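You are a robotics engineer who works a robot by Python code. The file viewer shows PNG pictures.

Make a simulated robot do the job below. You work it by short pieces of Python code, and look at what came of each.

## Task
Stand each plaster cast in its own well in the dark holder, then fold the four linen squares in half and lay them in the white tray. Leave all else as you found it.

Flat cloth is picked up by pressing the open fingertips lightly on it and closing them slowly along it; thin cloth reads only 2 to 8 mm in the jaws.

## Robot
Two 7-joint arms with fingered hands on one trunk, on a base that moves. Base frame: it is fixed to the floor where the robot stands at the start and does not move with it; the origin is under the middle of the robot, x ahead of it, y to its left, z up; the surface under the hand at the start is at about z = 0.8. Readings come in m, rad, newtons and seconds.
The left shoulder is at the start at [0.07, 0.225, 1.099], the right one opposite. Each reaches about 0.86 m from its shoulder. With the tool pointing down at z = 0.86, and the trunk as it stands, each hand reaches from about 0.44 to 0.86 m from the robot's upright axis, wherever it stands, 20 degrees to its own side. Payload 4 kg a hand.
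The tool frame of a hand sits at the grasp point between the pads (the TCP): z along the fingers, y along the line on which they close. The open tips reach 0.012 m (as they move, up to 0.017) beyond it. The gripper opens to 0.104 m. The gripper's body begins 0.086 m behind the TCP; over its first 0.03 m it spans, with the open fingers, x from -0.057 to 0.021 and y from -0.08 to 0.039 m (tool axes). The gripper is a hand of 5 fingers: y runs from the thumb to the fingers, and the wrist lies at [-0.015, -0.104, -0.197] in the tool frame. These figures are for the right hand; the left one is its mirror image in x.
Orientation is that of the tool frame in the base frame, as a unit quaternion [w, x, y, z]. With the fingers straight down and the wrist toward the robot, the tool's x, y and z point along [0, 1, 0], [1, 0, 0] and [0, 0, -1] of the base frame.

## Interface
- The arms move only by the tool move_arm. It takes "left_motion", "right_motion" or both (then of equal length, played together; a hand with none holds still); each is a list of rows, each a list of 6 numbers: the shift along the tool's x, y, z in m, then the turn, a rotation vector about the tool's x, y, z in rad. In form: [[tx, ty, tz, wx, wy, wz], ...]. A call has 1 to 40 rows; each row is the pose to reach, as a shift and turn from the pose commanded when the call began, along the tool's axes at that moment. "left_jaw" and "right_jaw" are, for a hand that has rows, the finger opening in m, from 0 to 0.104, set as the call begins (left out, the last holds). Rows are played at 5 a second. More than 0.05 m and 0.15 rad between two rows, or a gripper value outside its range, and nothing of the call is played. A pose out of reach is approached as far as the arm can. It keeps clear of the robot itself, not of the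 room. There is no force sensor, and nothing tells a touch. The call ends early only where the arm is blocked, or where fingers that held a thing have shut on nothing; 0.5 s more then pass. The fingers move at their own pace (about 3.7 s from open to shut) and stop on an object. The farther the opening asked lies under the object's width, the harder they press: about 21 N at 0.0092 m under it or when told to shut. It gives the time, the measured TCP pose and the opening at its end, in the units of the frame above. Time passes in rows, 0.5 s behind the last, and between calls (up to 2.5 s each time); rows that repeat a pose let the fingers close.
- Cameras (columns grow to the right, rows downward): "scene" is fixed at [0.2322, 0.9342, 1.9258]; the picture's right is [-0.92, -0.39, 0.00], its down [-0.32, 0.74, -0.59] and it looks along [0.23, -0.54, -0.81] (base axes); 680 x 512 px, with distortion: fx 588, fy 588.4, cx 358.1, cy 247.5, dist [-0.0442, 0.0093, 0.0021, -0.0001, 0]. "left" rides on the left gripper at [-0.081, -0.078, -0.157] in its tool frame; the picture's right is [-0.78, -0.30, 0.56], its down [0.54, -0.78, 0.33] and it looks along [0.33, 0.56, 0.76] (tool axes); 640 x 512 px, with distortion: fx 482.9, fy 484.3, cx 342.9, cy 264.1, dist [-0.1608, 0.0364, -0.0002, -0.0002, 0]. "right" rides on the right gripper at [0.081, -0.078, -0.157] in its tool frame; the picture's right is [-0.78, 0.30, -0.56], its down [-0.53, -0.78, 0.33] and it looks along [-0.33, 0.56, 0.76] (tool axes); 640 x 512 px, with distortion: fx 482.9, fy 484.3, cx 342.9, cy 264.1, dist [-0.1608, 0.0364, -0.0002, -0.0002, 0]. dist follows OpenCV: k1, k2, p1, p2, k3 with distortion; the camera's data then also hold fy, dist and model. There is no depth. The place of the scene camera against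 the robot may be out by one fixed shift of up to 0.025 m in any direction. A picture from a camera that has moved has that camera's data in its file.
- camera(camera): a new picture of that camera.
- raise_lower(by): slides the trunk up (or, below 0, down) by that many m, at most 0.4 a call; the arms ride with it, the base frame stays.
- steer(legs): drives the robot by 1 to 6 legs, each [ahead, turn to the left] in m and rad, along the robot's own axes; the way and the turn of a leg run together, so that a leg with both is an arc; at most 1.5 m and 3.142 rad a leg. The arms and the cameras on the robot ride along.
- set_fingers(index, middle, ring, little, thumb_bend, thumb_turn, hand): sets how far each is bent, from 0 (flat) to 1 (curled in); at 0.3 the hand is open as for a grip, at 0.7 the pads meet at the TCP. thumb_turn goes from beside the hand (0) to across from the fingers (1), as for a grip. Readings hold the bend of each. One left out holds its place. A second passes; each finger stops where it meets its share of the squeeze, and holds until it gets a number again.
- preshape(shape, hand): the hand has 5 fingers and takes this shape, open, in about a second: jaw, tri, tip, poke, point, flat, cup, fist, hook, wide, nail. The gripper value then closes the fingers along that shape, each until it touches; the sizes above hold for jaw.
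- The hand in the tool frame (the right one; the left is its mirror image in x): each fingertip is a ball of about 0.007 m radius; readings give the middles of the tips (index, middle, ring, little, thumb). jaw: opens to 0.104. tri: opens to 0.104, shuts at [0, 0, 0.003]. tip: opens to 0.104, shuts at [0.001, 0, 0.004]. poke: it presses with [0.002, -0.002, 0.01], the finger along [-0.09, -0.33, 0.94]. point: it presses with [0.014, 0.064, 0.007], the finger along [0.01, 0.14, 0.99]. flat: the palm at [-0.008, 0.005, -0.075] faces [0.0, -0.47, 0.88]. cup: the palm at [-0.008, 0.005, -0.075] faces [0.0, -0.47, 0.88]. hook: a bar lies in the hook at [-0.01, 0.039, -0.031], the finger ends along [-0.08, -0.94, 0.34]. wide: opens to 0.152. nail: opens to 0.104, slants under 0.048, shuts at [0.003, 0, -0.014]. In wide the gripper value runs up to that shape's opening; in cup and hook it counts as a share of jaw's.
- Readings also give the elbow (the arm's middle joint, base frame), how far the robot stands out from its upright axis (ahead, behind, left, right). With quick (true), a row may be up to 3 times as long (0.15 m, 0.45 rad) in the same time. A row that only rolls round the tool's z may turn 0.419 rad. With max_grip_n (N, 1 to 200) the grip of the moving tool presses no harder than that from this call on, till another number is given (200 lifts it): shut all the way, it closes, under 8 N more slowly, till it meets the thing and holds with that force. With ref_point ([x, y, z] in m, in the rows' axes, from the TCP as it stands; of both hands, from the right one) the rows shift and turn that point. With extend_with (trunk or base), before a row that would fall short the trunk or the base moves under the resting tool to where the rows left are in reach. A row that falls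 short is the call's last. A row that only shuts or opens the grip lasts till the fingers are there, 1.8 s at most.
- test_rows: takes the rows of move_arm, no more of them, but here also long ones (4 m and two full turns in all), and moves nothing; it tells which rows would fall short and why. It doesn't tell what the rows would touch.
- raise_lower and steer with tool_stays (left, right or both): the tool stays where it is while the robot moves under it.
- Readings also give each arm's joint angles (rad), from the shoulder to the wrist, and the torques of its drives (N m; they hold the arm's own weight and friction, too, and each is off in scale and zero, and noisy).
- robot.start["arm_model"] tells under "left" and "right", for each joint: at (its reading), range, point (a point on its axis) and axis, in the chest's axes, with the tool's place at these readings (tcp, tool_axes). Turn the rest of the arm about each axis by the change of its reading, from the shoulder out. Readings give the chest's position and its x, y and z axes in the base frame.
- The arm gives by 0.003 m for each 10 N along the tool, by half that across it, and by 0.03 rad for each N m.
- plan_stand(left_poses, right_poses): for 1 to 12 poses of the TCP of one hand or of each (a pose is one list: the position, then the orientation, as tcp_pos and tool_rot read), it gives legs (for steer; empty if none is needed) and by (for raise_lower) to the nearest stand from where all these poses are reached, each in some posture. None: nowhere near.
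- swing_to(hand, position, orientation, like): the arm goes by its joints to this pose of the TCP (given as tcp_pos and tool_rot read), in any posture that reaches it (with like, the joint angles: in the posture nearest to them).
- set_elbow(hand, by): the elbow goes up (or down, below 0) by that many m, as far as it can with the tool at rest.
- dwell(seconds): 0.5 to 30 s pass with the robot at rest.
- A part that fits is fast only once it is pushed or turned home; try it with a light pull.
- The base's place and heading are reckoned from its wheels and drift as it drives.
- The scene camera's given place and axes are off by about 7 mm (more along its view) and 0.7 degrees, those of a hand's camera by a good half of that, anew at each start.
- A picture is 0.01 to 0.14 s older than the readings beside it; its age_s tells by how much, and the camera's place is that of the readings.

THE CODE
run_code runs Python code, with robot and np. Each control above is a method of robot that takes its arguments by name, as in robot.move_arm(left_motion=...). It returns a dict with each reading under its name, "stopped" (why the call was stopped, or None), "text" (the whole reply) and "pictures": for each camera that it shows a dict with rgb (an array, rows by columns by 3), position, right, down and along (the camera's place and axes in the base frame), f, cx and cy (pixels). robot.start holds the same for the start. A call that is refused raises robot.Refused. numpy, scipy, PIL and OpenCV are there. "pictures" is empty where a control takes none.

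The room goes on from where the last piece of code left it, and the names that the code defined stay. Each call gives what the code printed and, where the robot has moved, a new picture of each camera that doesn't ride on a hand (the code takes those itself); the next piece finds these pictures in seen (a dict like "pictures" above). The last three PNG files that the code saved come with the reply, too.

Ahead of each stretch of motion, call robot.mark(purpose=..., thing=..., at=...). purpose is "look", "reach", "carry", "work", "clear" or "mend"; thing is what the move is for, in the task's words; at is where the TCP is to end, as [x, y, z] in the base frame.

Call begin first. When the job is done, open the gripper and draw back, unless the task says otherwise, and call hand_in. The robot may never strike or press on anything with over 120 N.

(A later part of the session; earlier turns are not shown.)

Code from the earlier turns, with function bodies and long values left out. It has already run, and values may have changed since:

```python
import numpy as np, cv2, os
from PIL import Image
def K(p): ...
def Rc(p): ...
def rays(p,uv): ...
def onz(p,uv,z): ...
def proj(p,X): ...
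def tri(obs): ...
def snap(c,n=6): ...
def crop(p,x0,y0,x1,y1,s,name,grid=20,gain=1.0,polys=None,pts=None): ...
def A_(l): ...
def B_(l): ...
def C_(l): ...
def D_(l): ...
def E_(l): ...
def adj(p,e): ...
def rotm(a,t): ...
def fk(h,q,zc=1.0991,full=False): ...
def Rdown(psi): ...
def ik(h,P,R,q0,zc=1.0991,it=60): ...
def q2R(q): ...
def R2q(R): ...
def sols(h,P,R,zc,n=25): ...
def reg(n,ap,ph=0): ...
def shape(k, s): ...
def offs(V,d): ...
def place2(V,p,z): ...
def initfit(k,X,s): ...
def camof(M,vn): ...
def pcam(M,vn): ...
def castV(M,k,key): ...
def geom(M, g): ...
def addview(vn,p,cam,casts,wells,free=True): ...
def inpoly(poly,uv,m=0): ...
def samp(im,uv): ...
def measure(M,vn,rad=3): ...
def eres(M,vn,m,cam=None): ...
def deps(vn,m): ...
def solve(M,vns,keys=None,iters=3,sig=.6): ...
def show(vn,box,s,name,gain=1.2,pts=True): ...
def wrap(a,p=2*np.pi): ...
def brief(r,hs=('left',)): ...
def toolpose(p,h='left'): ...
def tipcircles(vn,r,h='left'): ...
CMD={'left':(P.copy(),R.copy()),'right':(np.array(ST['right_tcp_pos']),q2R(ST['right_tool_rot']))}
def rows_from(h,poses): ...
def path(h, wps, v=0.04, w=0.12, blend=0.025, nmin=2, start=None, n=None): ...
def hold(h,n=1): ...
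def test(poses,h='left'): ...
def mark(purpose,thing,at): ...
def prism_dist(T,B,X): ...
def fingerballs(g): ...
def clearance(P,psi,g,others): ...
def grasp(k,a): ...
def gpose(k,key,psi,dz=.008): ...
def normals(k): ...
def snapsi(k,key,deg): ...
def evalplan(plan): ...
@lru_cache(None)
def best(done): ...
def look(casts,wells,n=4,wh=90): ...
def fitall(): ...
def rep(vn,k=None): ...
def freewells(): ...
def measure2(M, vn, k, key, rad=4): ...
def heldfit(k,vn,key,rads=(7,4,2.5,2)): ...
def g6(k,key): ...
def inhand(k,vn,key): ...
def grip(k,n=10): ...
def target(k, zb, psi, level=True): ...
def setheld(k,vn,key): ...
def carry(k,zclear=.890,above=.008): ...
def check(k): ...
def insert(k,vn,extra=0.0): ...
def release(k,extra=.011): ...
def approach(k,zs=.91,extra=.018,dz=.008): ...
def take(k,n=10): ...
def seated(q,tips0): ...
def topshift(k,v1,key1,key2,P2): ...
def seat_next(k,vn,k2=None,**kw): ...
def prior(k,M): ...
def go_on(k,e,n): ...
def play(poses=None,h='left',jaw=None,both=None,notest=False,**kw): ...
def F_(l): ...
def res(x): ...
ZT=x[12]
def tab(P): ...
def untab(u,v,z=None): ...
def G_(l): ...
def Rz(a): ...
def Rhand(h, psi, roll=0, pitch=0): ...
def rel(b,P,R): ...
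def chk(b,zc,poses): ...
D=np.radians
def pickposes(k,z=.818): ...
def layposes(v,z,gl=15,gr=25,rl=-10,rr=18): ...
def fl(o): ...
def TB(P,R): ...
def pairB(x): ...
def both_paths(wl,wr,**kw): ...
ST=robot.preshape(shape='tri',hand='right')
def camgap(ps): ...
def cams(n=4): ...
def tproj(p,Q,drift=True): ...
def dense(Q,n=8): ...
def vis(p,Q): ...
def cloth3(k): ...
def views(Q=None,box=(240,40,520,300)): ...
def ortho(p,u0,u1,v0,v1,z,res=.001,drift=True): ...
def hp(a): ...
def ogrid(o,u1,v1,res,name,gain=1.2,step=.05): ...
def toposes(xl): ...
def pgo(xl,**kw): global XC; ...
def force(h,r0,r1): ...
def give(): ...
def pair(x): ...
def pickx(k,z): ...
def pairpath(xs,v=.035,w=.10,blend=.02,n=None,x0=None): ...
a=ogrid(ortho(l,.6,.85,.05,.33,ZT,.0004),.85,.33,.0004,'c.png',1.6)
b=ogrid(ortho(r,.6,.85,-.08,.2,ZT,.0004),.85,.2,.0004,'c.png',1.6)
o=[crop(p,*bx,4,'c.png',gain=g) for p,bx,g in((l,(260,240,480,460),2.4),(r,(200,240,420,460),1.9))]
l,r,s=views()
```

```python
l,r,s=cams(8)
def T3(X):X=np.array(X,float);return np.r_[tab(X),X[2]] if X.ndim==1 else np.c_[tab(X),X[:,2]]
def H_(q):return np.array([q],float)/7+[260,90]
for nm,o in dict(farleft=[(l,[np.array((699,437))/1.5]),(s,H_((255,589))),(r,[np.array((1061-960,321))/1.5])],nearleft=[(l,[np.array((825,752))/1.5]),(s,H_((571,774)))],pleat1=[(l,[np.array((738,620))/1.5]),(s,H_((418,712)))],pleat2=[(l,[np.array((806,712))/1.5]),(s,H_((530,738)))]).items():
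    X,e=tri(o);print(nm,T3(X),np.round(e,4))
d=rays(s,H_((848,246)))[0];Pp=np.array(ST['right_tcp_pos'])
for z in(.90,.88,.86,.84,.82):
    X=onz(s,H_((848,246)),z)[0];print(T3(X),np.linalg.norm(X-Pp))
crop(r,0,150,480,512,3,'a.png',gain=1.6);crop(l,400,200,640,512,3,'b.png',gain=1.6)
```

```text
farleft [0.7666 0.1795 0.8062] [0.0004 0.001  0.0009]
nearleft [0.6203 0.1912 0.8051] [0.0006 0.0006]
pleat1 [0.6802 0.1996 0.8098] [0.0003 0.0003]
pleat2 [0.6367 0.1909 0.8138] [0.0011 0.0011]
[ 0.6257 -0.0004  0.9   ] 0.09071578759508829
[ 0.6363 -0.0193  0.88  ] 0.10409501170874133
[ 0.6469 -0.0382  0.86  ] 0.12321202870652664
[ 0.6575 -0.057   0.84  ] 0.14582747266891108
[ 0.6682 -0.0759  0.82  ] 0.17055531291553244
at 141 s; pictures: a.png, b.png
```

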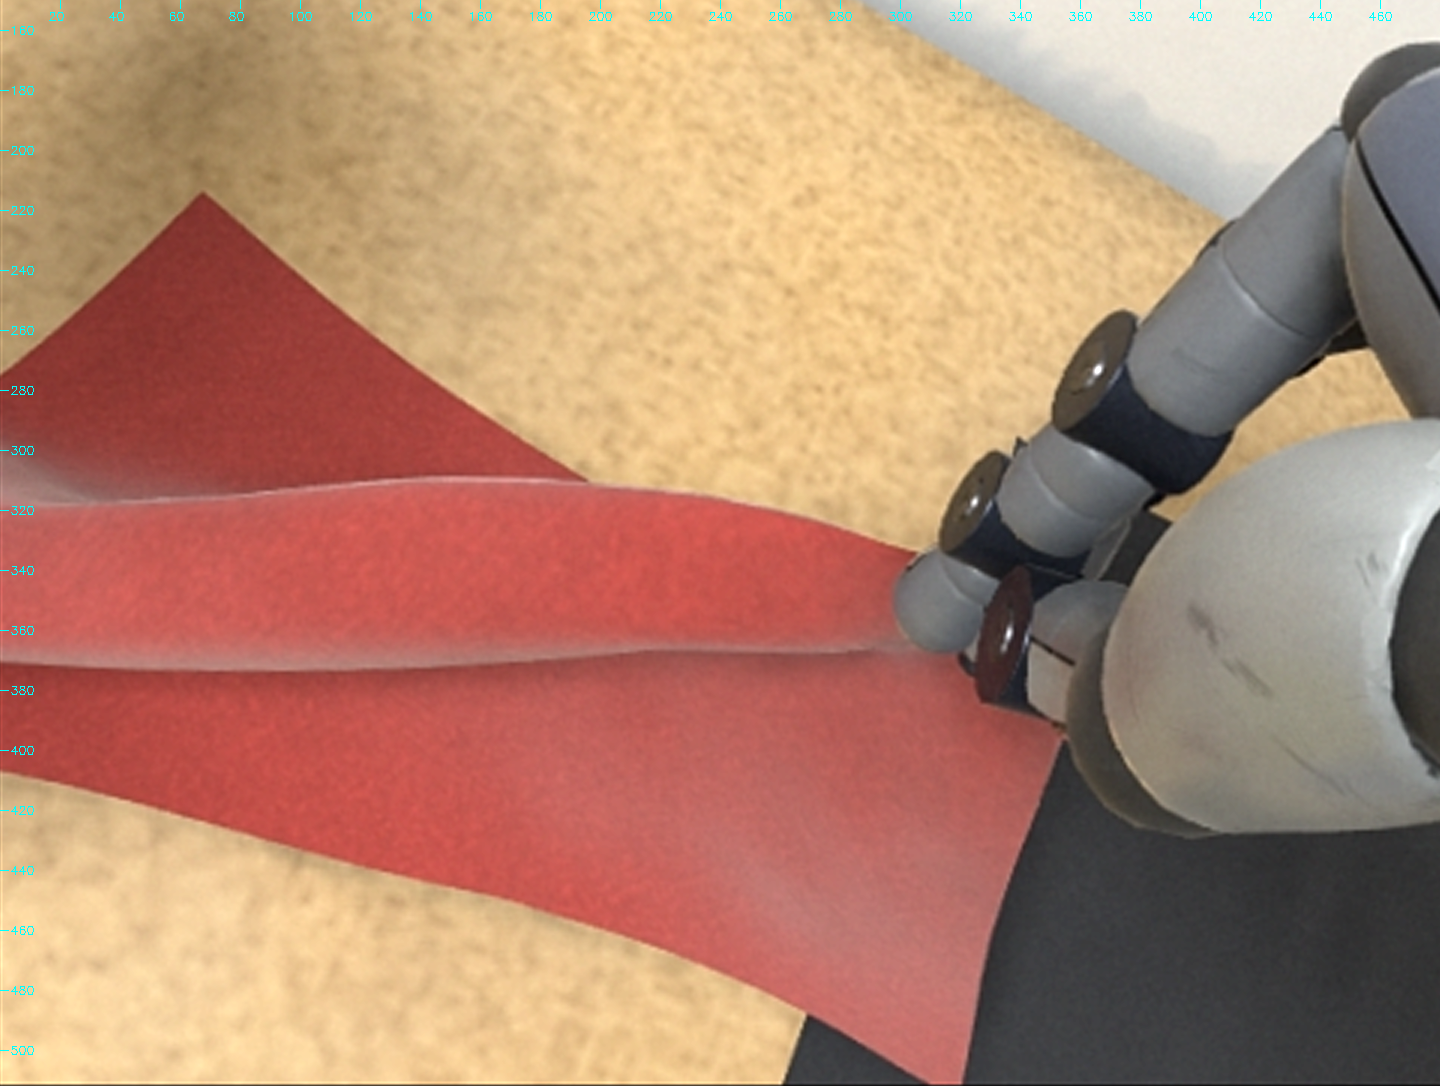

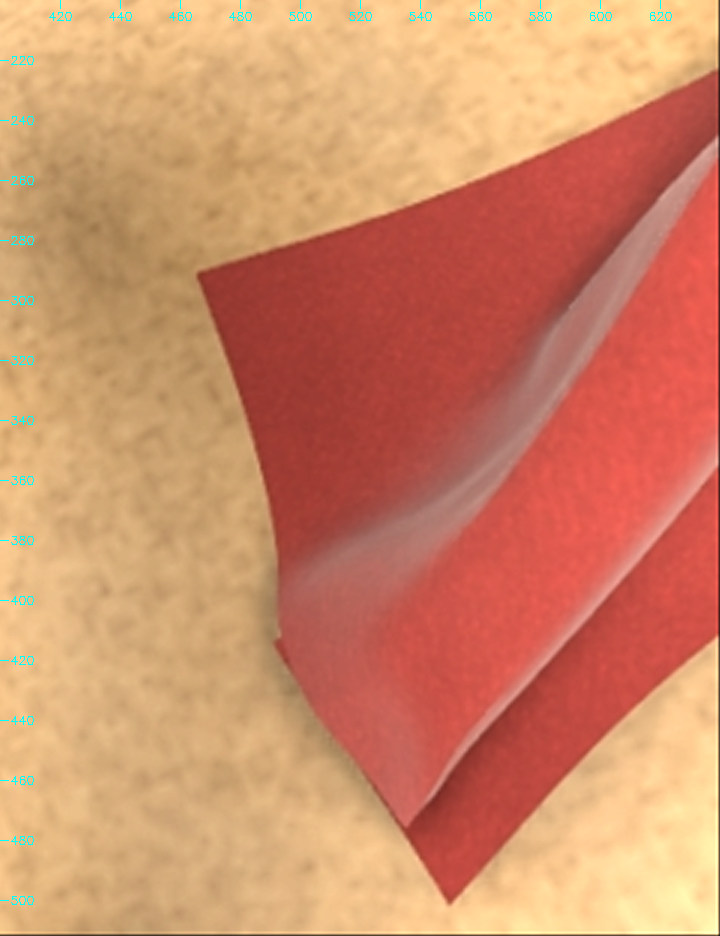

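```python
def sync(hs=('left','right')):
    for h in hs:
        p=robot.camera(camera=h)['pictures'][h];CMD[h]=toolpose(p,h)
Pm,Rm=TB([.712,.162,.84],Rhand('left',0,D(10),D(10)))
mark('mend','linen square (red)',Pm)
ST=robot.preshape(shape='tip',hand='left');print(ST['left_fingertips'],ST['left_finger_gap'],ST['left_bend'])
ST=robot.raise_lower(by=-.07,tool_stays='right');brief(ST,('left','right'))
CMD['left']=(CMD['left'][0]+[0,0,ST['left_tcp_pos'][2]-.9597],CMD['left'][1]);print(CMD)
l,r,s=views()
```

```text
[[-0.0011, 0.0541, 0.0038], [0.0089, -0.0056, -0.0452], [0.0249, -0.0058, -0.0571], [0.0356, -0.0083, -0.0619], [0.0007, -0.0594, 0.0015]] 0.095 [0.33, 0.92, 0.96, 0.97, 0.34, 0.98]
t 143.6 left [0.7168, 0.1145, 0.8903] psi -8.8 z [ 0.006 -0.145 -0.989] gap 0.0979 q [ 1.38  0.48 -1.44  1.2   1.1  -0.91  0.71] chest 1.1494 STOP: None
    tips [[-0.0008, 0.0575, 0.002], [0.009, -0.0032, -0.0469], [-0.0007, -0.0603, 0.0014]] tq [20.24, -0.04, 7.91, 2.88, -0.48, 0.84, 0.13]
t 143.6 right [0.6851, -0.088, 0.9608] psi -9.0 z [ 0.046  0.131 -0.99 ] gap 0.0 q [ 1.46  0.45 -1.39  1.41 -2.25  1.28 -1.94] chest 1.1494 STOP: None
    tips [[0.004, -0.0016, 0.0029], [-0.0092, 0.0139, 0.0025], [-0.0054, -0.0002, 0.0004]] tq [18.3, -0.91, 7.28, -0.21, -0.73, -0.55, -0.04]
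{'left': (array([0.7164, 0.115 , 0.8906]), array([[ 0.1532,  0.9882,  0.0043],
       [ 0.9783, -0.1511, -0.1415],
       [-0.1392,  0.0259, -0.9899]])), 'right': (array([ 0.6847, -0.0875,  0.96  ]), array([[ 0.1532,  0.9871,  0.0474],
       [ 0.9783, -0.1583,  0.1334],
       [ 0.1392,  0.0259, -0.9899]]))}
at 149 s; pictures: scene, a.png, b.png
```

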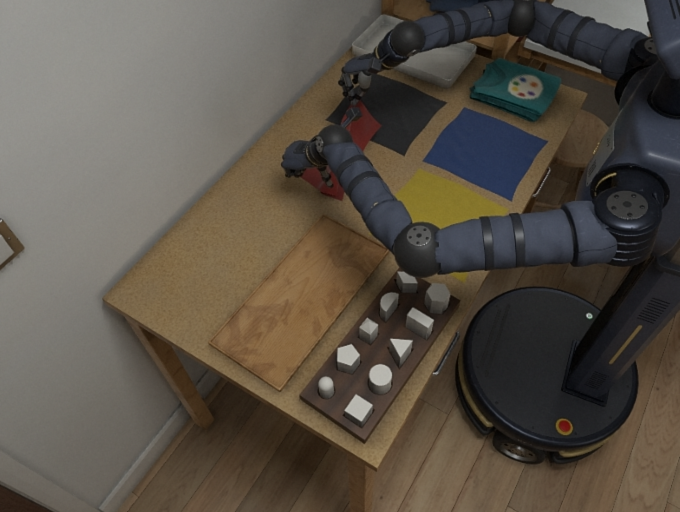

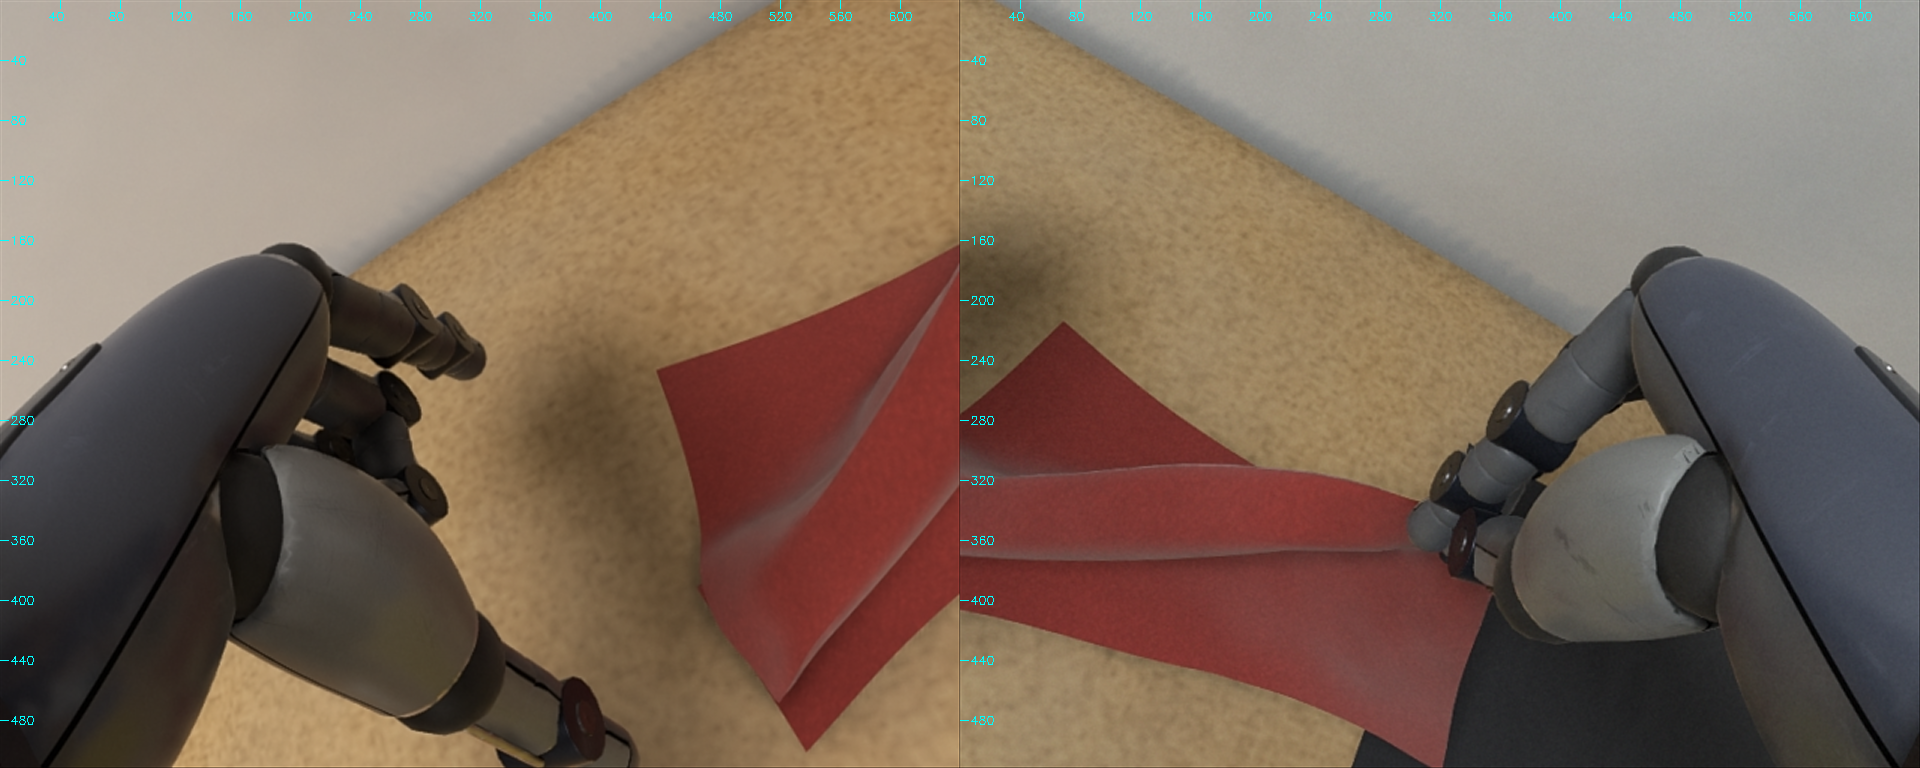

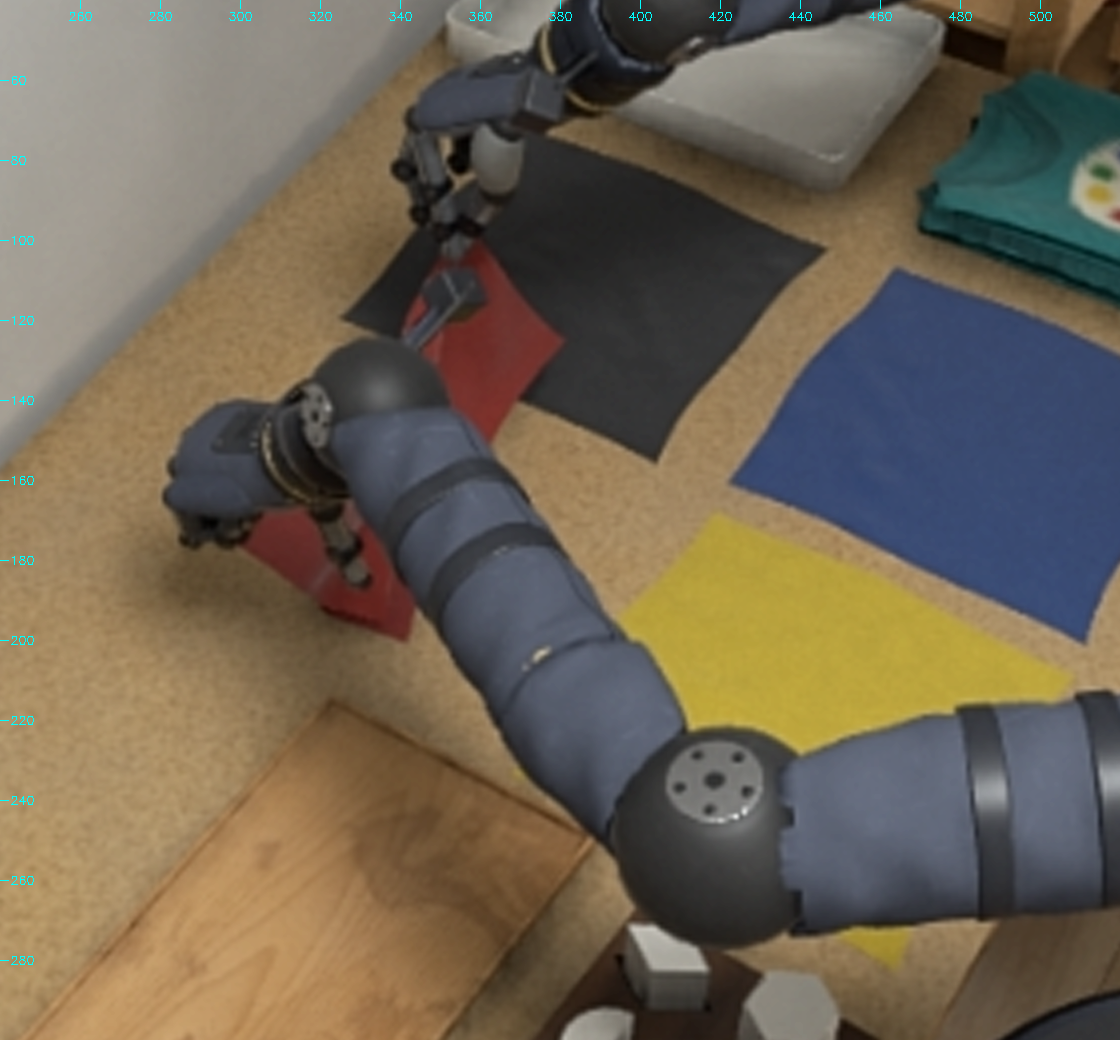

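```python
print(T3(onz(l,[(467,367),(520,330),(590,250),(438,247),(540,212),(635,167)],.806)))
def Lp(u,v,z,roll=20,pitch=3,psi=0):return TB([u,v,z],Rhand('left',D(psi),D(roll),D(pitch)))
ps1=path('left',[Lp(.722,.168,.85),Lp(.722,.168,.817)],v=.012,n=15)+[Lp(.722,.168,.811)]
ps2=[Lp(u,.168,.811) for u in np.linspace(.722,.79,9)[1:]]
print(test(ps1+ps2))
```

```text
[[0.693  0.1942 0.806 ]
 [0.6979 0.1609 0.806 ]
 [0.7188 0.1078 0.806 ]
 [0.7671 0.1787 0.806 ]
 [0.7541 0.1178 0.806 ]
 [0.7493 0.0594 0.806 ]]
left hand would fall short: row 22, 23, 24 (row 22: the arm is stretched; short by 0.004 m and 0.0 rad; the last pose is in reach with the trunk moved by -0.15 m; with extend_with the robot looks for a place from which the rows are in reach)
left fingertips at the last pose, as now bent (base frame): [[0.864, 0.034, 0.812], [0.804, 0.069, 0.851], [0.803, 0.087, 0.853], [0.804, 0.1, 0.856], [0.747, 0.051, 0.806]]
at 151 s; pictures: scene
```

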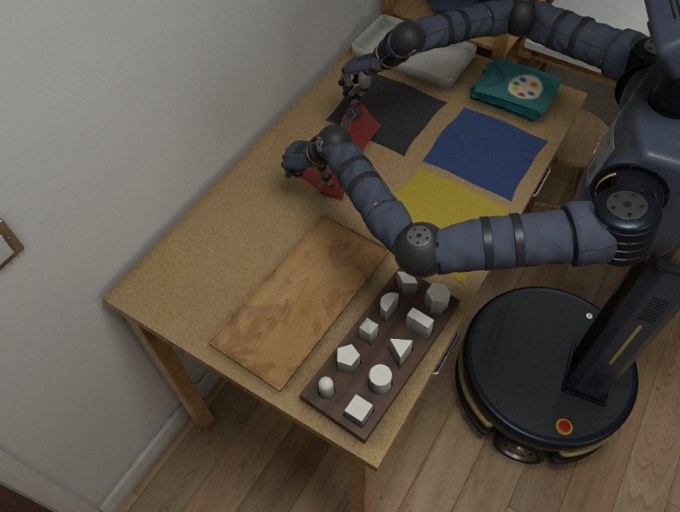

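```python
ps1=path('left',[Lp(.722,.168,.85,20,14),Lp(.722,.168,.819,20,14)],v=.012,n=15)+[Lp(.722,.168,.8128,20,14)]
ps2=[Lp(u,.168,.8128,20,14) for u in np.linspace(.722,.785,9)[1:]]
t=test(ps1+ps2);print(t)
if t.startswith('every'):
    mark('mend','linen square (red)',ps2[-1][0])
    play(ps1,jaw=.004);give()
    play(ps2);give()
    l,r,s=views()
```

```text
every row is in reach
left fingertips at the last pose, as now bent (base frame): [[0.858, 0.039, 0.824], [0.79, 0.07, 0.851], [0.788, 0.088, 0.852], [0.788, 0.102, 0.854], [0.744, 0.048, 0.797]]
t 157.4 left [0.7393, 0.0544, 0.8124] psi -4.3 z [ 0.185 -0.364 -0.913] gap 0.0056 q [ 1.14  0.38 -1.38  1.08  0.78 -0.53  0.97] chest 1.1494 STOP: None
    tips [[-0.0016, 0.003, 0.003], [0.0089, -0.0043, -0.0497], [-0.0014, -0.0083, 0.002]] tq [19.63, -0.82, 6.84, 4.03, -0.53, 0.84, 0.19]
left give mm [ 0.0016  0.1236 -0.4   ] tip z [0.8109 0.8538 0.8092]
right give mm [ 0.0908 -0.4151  0.3   ] tip z [0.9579 0.9569 0.9592]
t 159.8 left [0.8007, 0.0443, 0.8133] psi -3.8 z [ 0.186 -0.366 -0.912] gap 0.0065 q [ 1.22  0.1  -1.37  0.52  1.28 -0.41  0.41] chest 1.1486 STOP: None
    tips [[-0.0009, 0.0086, 0.004], [0.0085, -0.0039, -0.047], [0.0, -0.0092, 0.0022]] tq [20.53, -0.5, 3.13, 3.39, -0.49, 0.89, 0.07]
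left give mm [-0.8398 -0.2296  0.5   ] tip z [0.8119 0.8524 0.8092]
right give mm [-0.3092 -0.6151  0.7   ] tip z [0.9583 0.9573 0.9596]
at 160 s; pictures: scene, a.png, b.png
```

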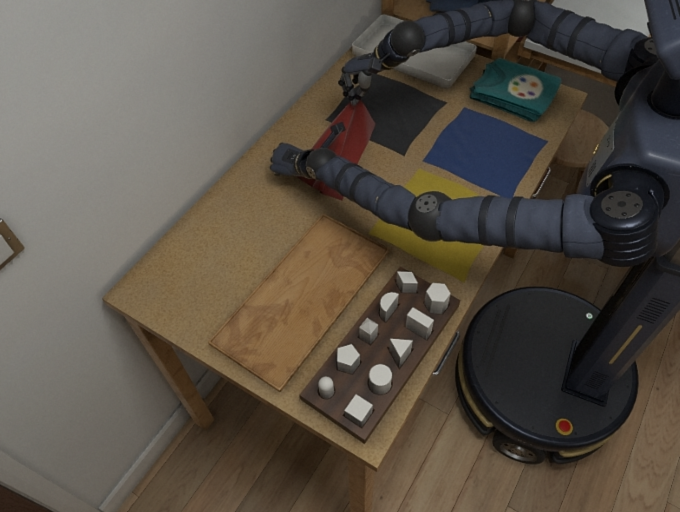

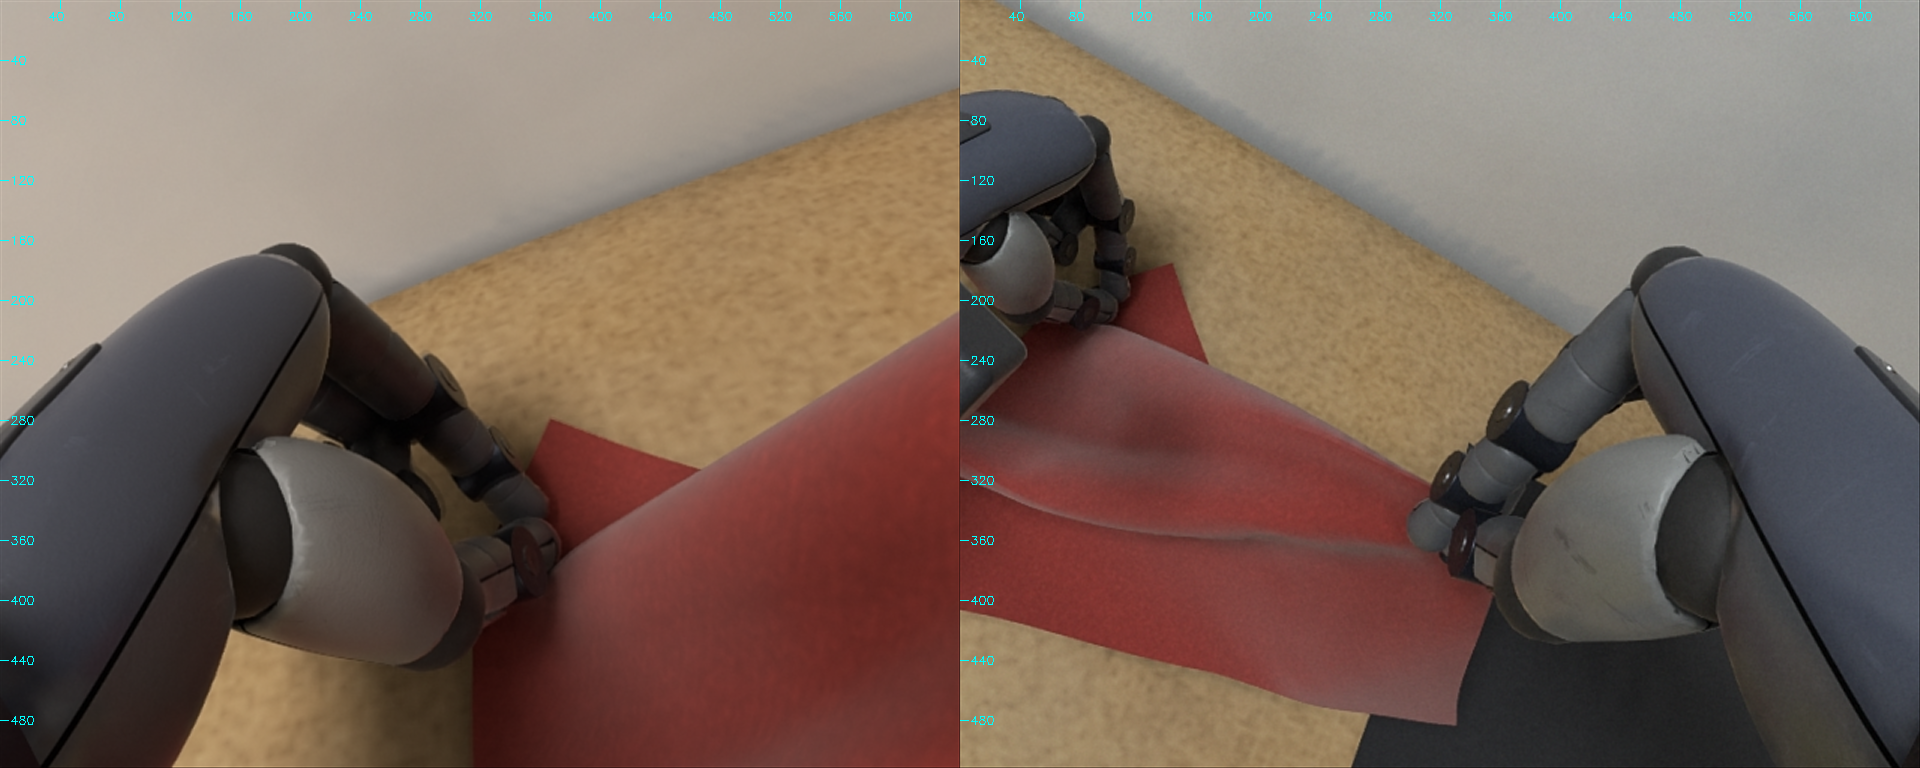

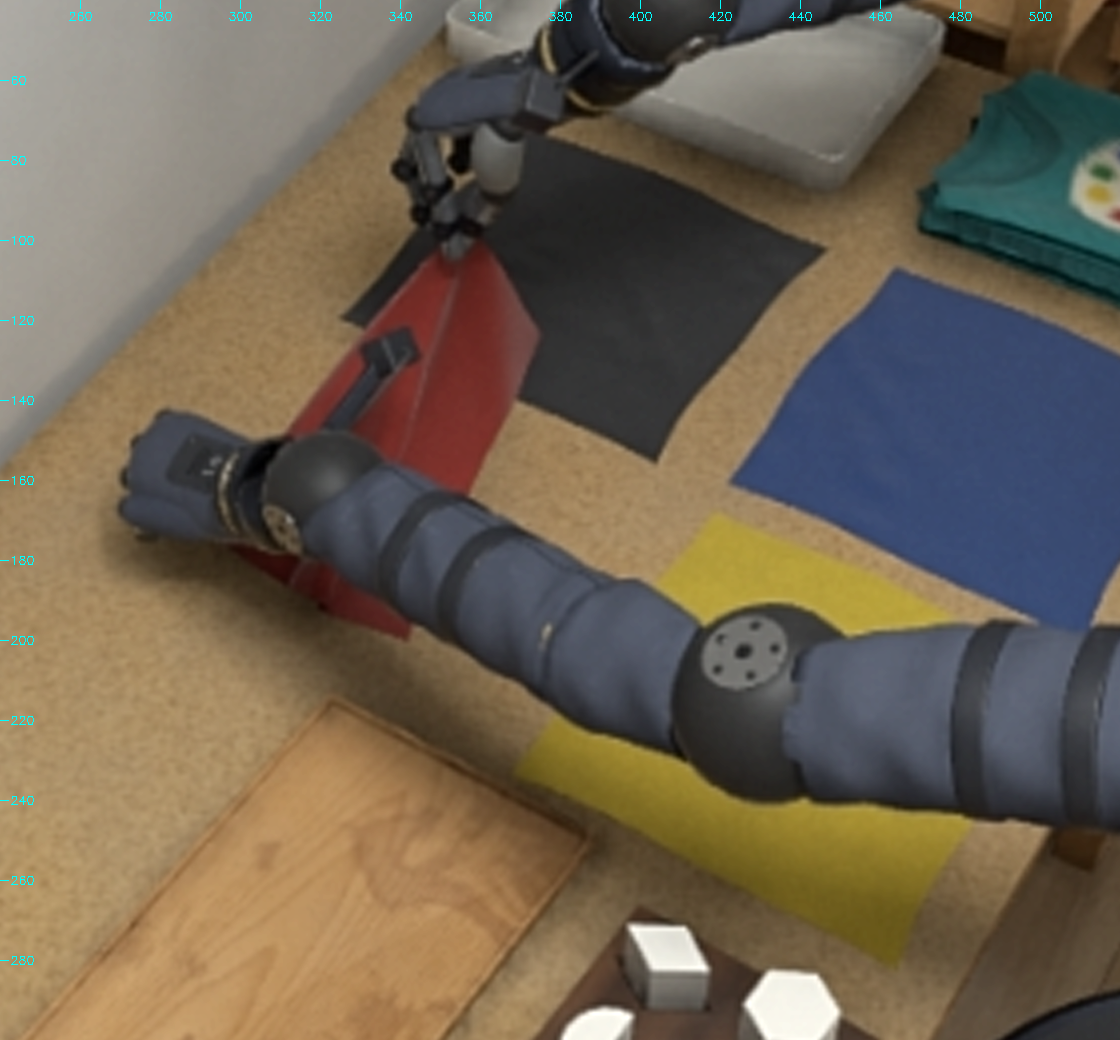

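```python
l,r,s=cams(10)
crop(s,270,130,380,215,11,'a.png',gain=2.4);crop(r,0,150,360,512,3,'b.png',gain=1.8)
print(T3(tri([(l,[np.array((550,419))/1.5]),(r,[np.array((1172-960,263))/1.5])])[0]))
```

```text
[0.8254 0.1552 0.806 ]
at 160 s; pictures: a.png, b.png
```

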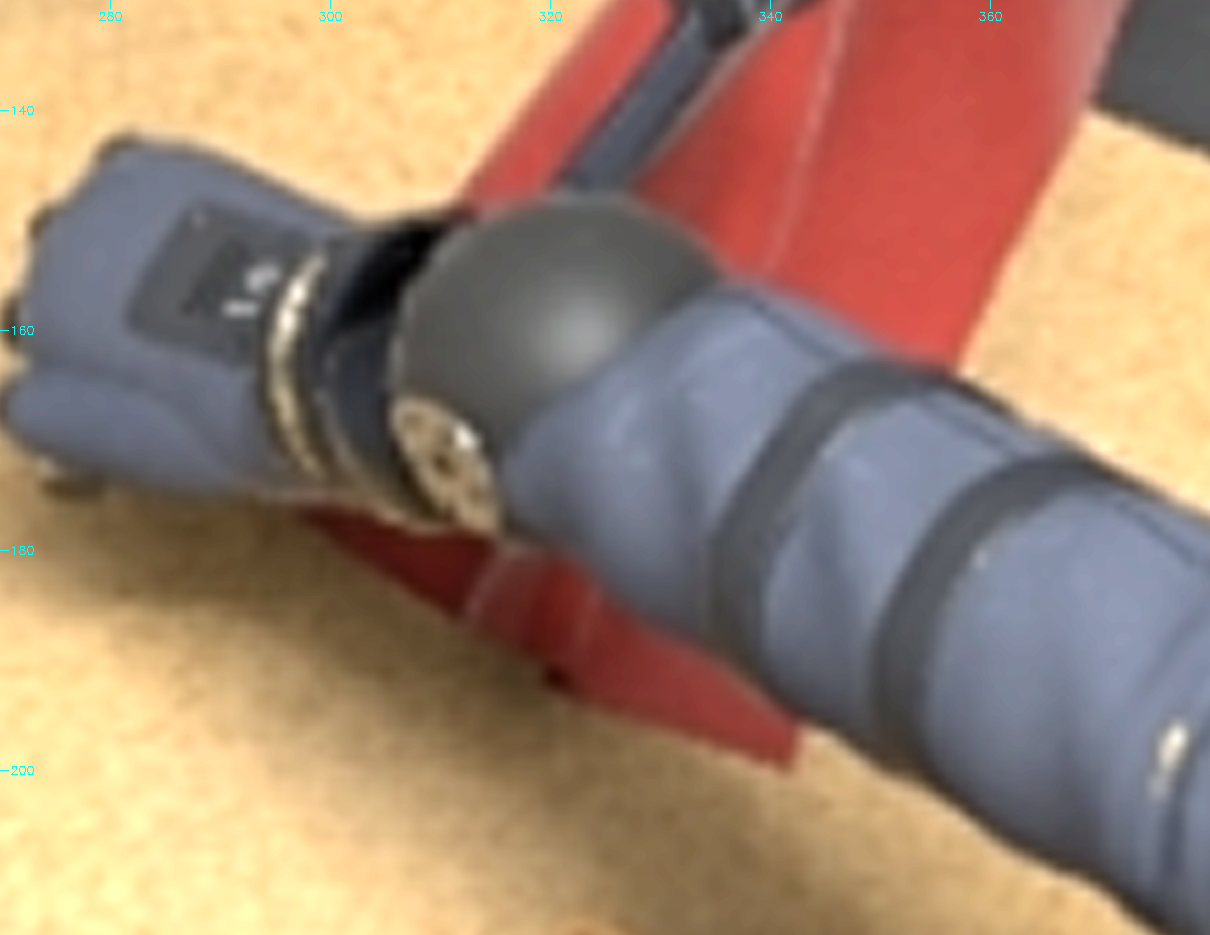

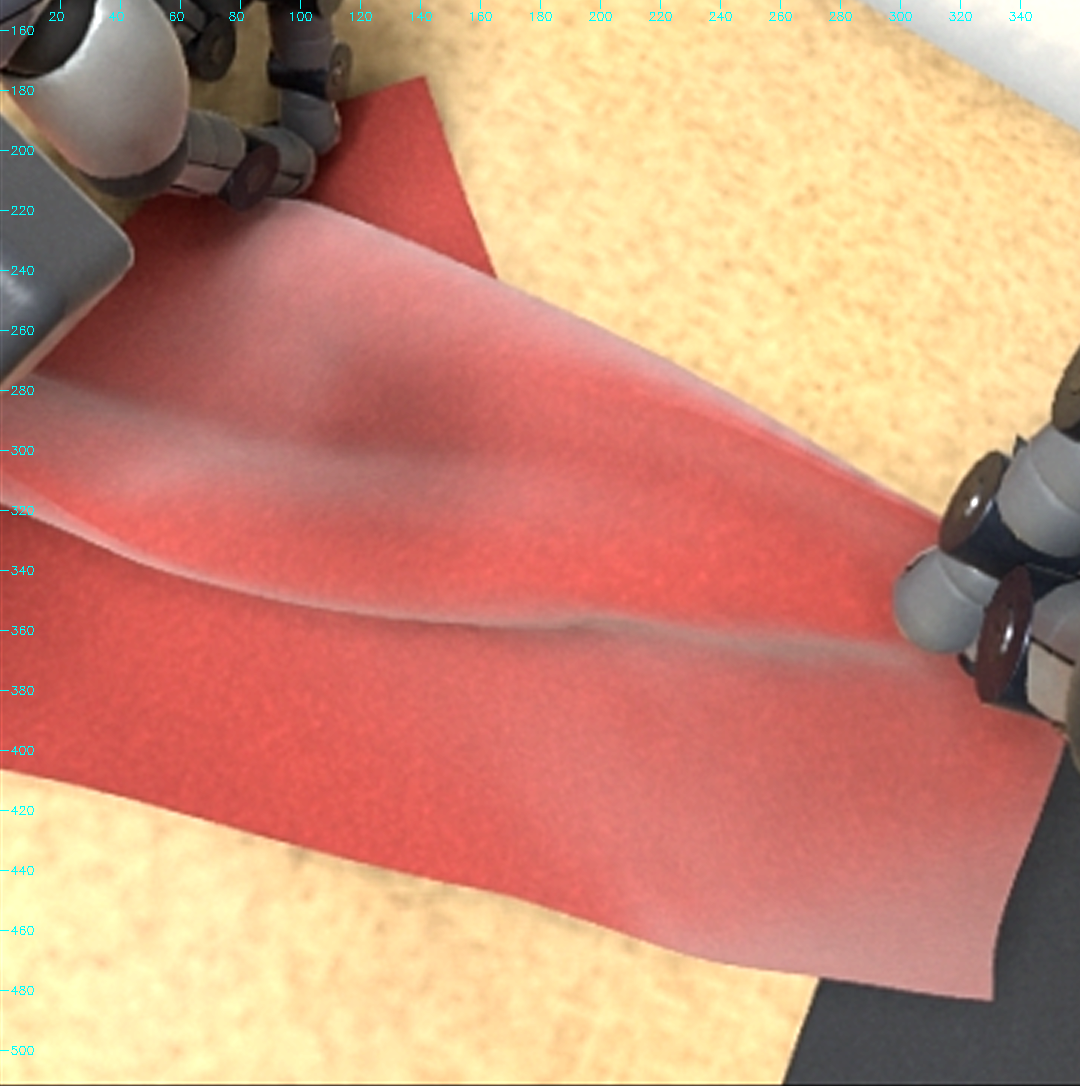

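```python
def Rp(u,v,z,roll=8,pitch=1.5,psi=0):return TB([u,v,z],Rhand('right',D(psi),D(roll),D(pitch)))
n=9;ts=np.linspace(0,1,n+1)[1:]
pl=[]
for t in ts:
    pt=14+14*t;pl.append(Lp(.785+.048*t,.168+.002*t,.8080+(.003*np.cos(D(pt))+.009*np.sin(D(pt)))*np.cos(D(20))-.0003,20,pt))
pr=[Rp(.69+.05*min(1,1.3*t),.0195,.96-.03*min(1,1.6*t)) for t in ts]
print(camgap({'left':pl,'right':pr}))
mark('mend','linen square (red)',pl[-1][0])
play(both={'left':pl,'right':pr});give()
l,r,s=views();crop(s,270,130,380,215,9,'c.png',gain=2.4)
```

```text
[0.088 0.089 0.088 0.087 0.085 0.085 0.087 0.088 0.089]
left hand would fall short: row 6, 7, 8, 9 (row 6: the arm is stretched; short by 0.004 m and 0.017 rad; the last pose is in reach with the trunk moved by -0.05 m; with extend_with the robot looks for a place from which the rows are in reach)
left fingertips at the last pose, as now bent (base frame): [[0.855, 0.036, 0.814], [0.825, 0.067, 0.853], [0.821, 0.085, 0.853], [0.819, 0.097, 0.853], [0.845, 0.037, 0.81]]
right fingertips at the last pose, as now bent (base frame): [[0.734, -0.091, 0.928], [0.747, -0.106, 0.927], [0.723, -0.128, 0.992], [0.72, -0.14, 0.994], [0.733, -0.1, 0.929]]
Traceback (most recent call last):
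  File "code66", line 10, in <module>
    play(both={'left':pl,'right':pr});give()
    ~~~~^^^^^^^^^^^^^^^^^^^^^^^^^^^^^
  File "code34", line 6, in play
    if not t.startswith('every'):print(t);raise RuntimeError('out of reach')
                                          ^^^^^^^^^^^^^^^^^^^^^^^^^^^^^^^^^^
RuntimeError: out of reach
at 160 s; pictures: scene
```

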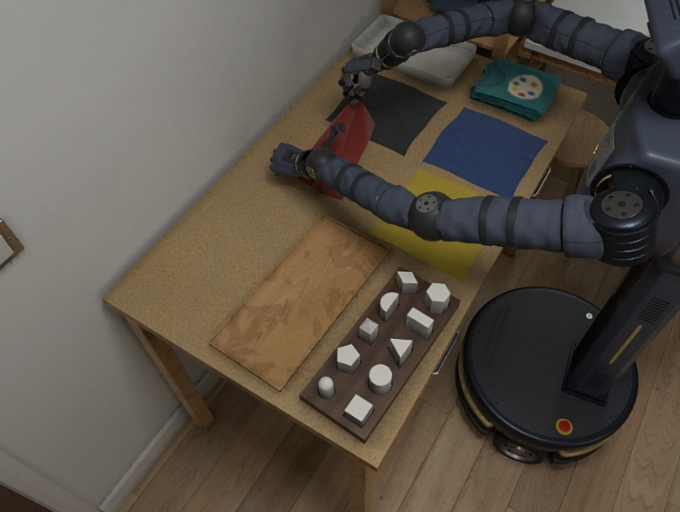

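```python
play(both={'left':pl,'right':pr},notest=True,extend_with='trunk');give();print(ST['text'][-400:])
l,r,s=views();crop(s,270,130,380,215,9,'c.png',gain=2.4)
```

```text
t 166.0 left [0.8488, 0.0386, 0.8158] psi 1.2 z [ 0.415 -0.372 -0.83 ] gap 0.0012 q [ 1.27  0.   -1.42  0.34  1.22 -0.18  0.5 ] chest 1.0986 STOP: None
    tips [[-0.0009, 0.0082, 0.0043], [0.0085, -0.0039, -0.047], [-0.0001, -0.0095, 0.0032]] tq [20.15, -0.3, 2.84, 2.68, -0.45, 0.81, 0.1]
t 166.0 right [0.734, -0.0955, 0.931] psi -9.0 z [ 0.054  0.133 -0.99 ] gap 0.0 q [ 1.5   0.35 -1.37  1.15 -2.19  1.21 -2.1 ] chest 1.0986 STOP: None
    tips [[0.004, -0.0016, 0.0029], [-0.0092, 0.0139, 0.0025], [-0.0054, -0.0002, 0.0004]] tq [19.82, -0.28, 7.11, 0.54, -0.65, -0.63, -0.1]
left give mm [-0.4713 -0.4794  1.6405] tip z [0.8161 0.8502 0.809 ]
right give mm [-0.1072 -0.2795  1.    ] tip z [0.9286 0.9277 0.9298]
 the tool's z of: [0.0, 0.0]
right joints allow a turn about the tool's z of: [1.047, -0.524]
moved under the tool (ahead, left, up): [0.0, 0.0, -0.05]
trunk travel left (down, up): [-0.594, 0.346]
robot x, y, heading: [-0.002, -0.0008, 0.002]
stands out: [0.88, 0.27, 0.31, 0.4]
chest position: [-0.0008, -0.0001, 1.0986]
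chest axes: [[1.0, -0.0001, 0.0009], [0.0001, 1.0, 0.0], [-0.0009, 0.0, 1.0]]
at 167 s; pictures: scene, a.png, b.png, c.png
```

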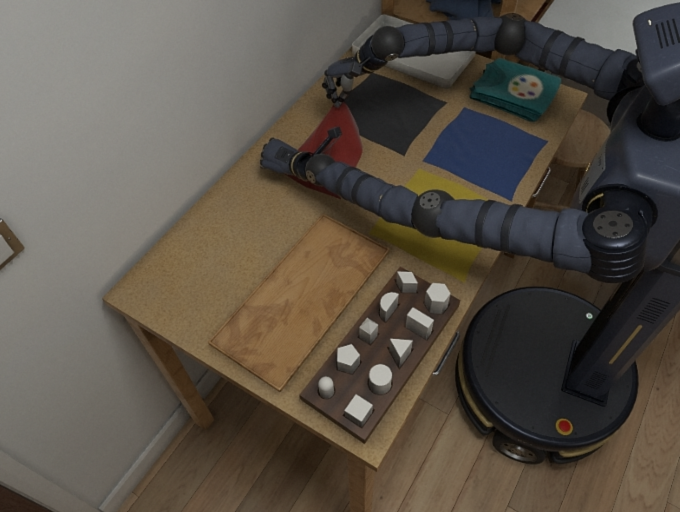

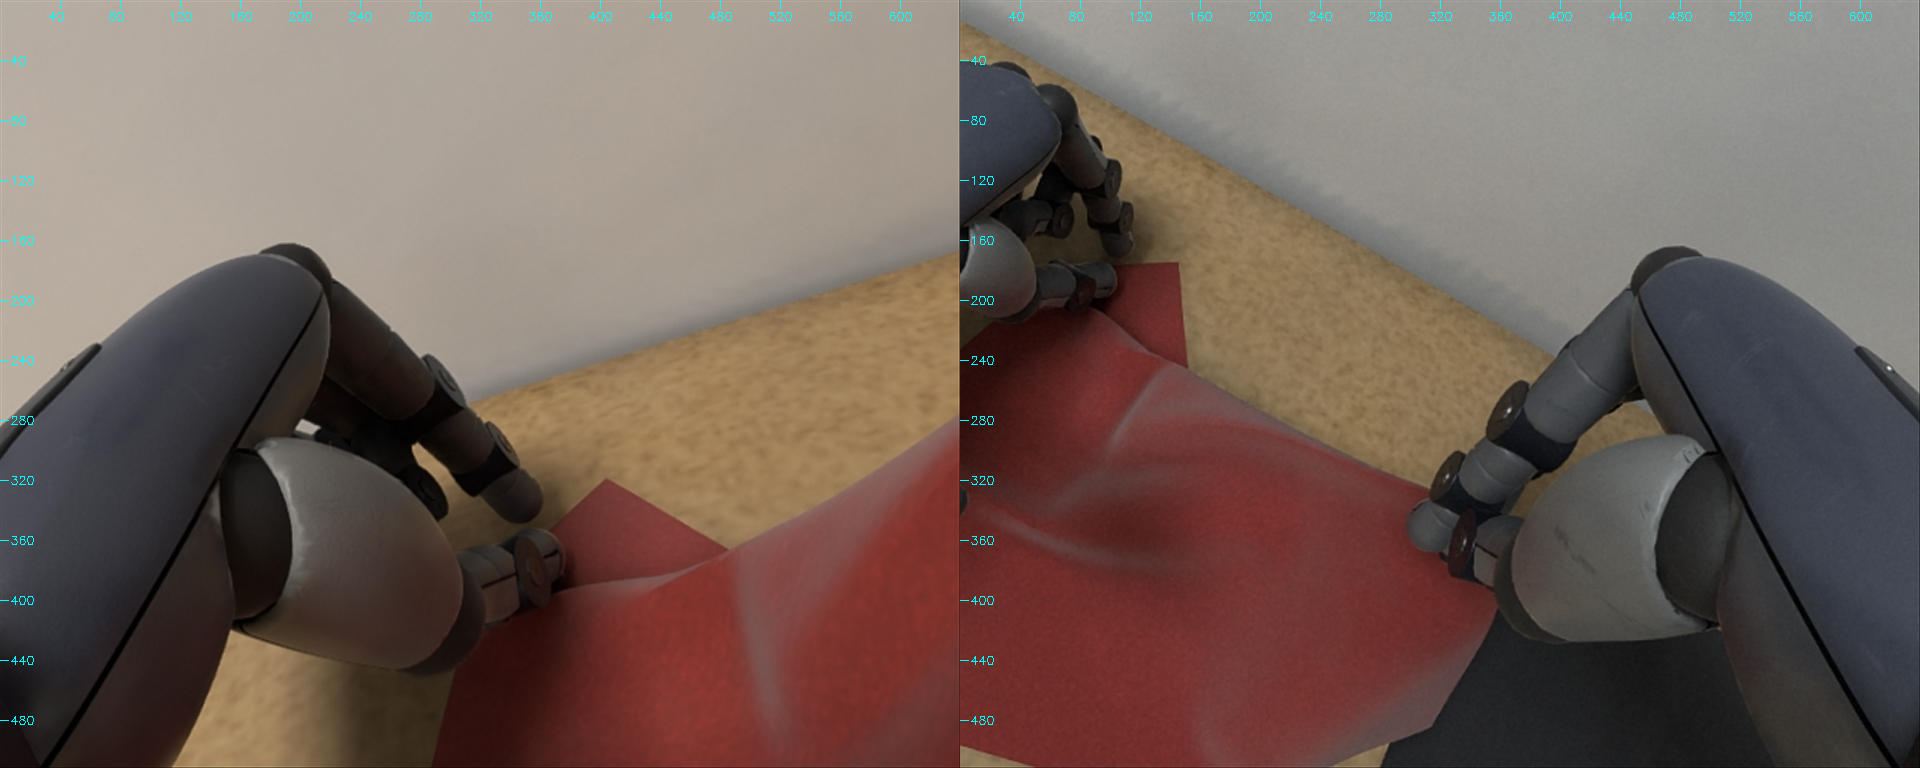

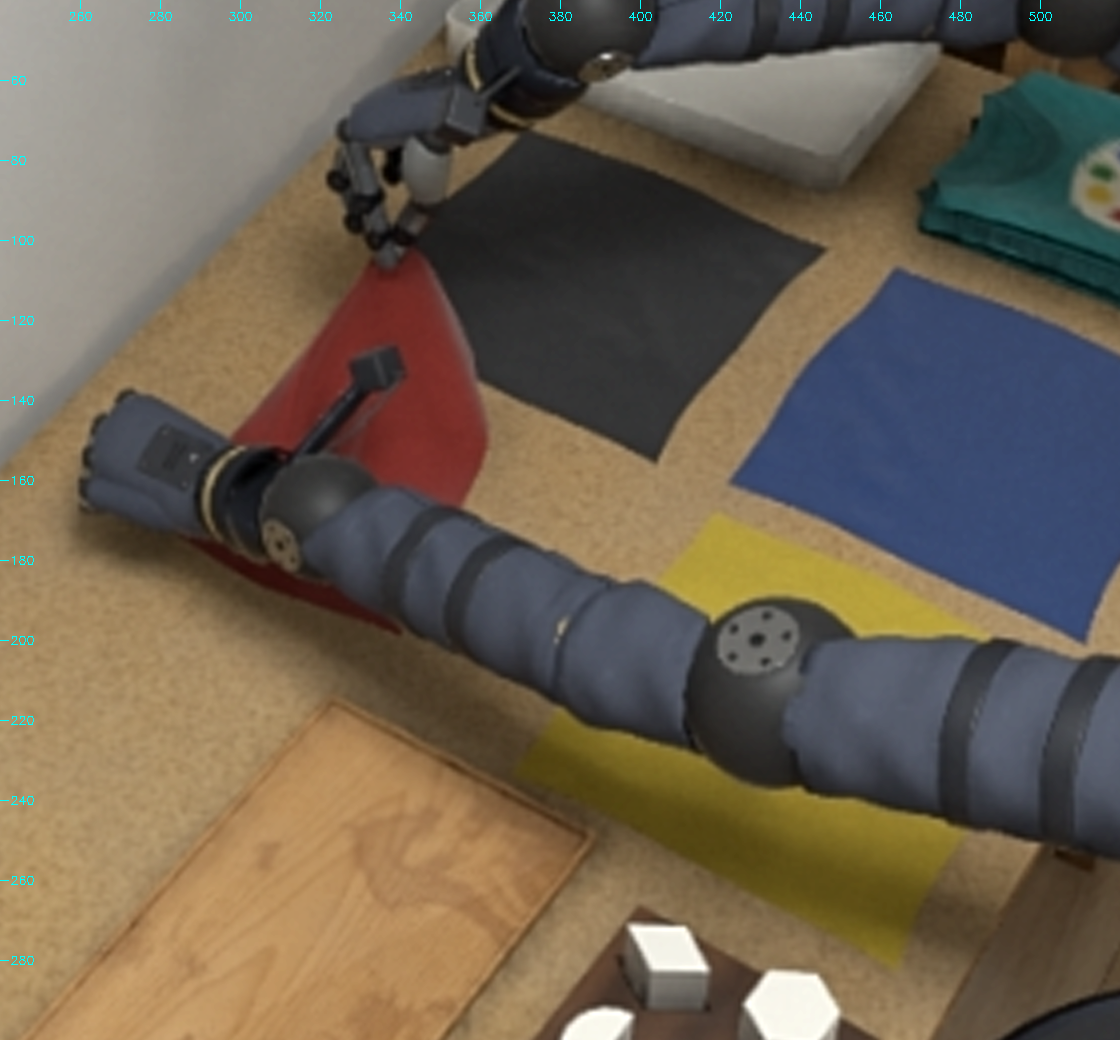

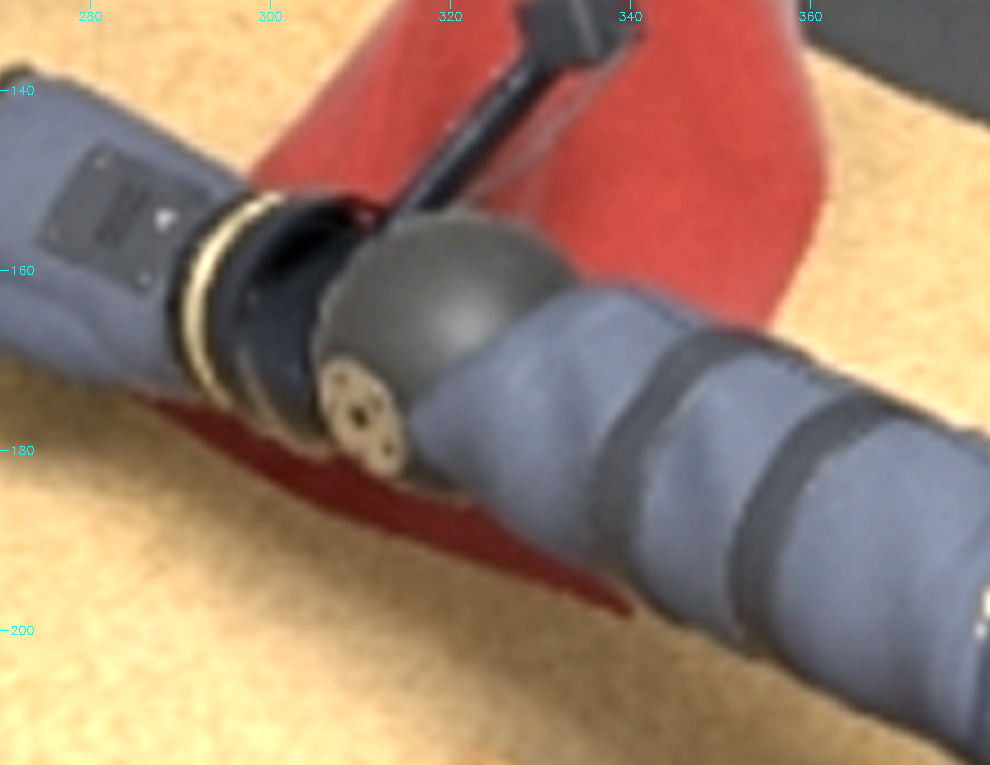

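```python
print(T3(tri([(l,[np.array((606,479))/1.5]),(r,[np.array((1178-960,262))/1.5])])[0]))
print(T3(onz(s,np.array([(632,616),(480,560),(350,510),(240,462),(135,400)])/9+[270,130],.805)))
print(T3(onz(l,np.array([(553,526),(455,672),(432,765)])/1.5,.805)))
ps=path('left',[Lp(.825,.172,.845,20,24),Lp(.75,.178,.85,20,1.5)],v=.014,w=.06,n=12)
print(camgap({'left':ps,'right':[CMD['right']]*len(ps)}))
mark('mend','linen square (red)',ps[-1][0])
play(ps[:2]);play(ps[2:],jaw=.06)
l,r,s=views();_=ogrid(ortho(s,.55,.92,-.05,.3,ZT,.0005),.92,.3,.0005,'c.png',1.9)
```

```text
[0.8649 0.1487 0.7987]
[[0.6273 0.1875 0.805 ]
 [0.6739 0.1929 0.805 ]
 [0.7149 0.1969 0.805 ]
 [0.7513 0.1986 0.805 ]
 [0.7902 0.1953 0.805 ]]
[[0.8431 0.1647 0.805 ]
 [0.8007 0.1915 0.805 ]
 [0.7769 0.1956 0.805 ]]
[0.086 0.081 0.077 0.076 0.076 0.075 0.07  0.067 0.063 0.06  0.058 0.058]
t 167.5 left [0.846, 0.041, 0.8277] psi 0.7 z [ 0.391 -0.373 -0.841] gap 0.0019 q [ 1.29  0.06 -1.43  0.44  1.1  -0.24  0.64] chest 1.0986 STOP: None
    tips [[-0.0009, 0.0082, 0.0043], [0.0085, -0.0039, -0.047], [0.0019, -0.0094, 0.0025]] tq [23.18, -0.58, 4.16, 4.13, -0.16, 1.14, 0.15]
t 170.1 left [0.7688, 0.0598, 0.849] psi -8.4 z [-0.027 -0.343 -0.939] gap 0.0605 q [ 1.38  0.24 -1.36  0.74  1.39 -0.8   0.42] chest 1.0986 STOP: None
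    tips [[0.0003, 0.0376, 0.0032], [0.0085, -0.0039, -0.047], [0.0003, -0.037, 0.0028]] tq [22.86, -0.04, 6.39, 4.07, -0.01, 0.97, 0.1]
at 170 s; pictures: scene, a.png, b.png, c.png
```

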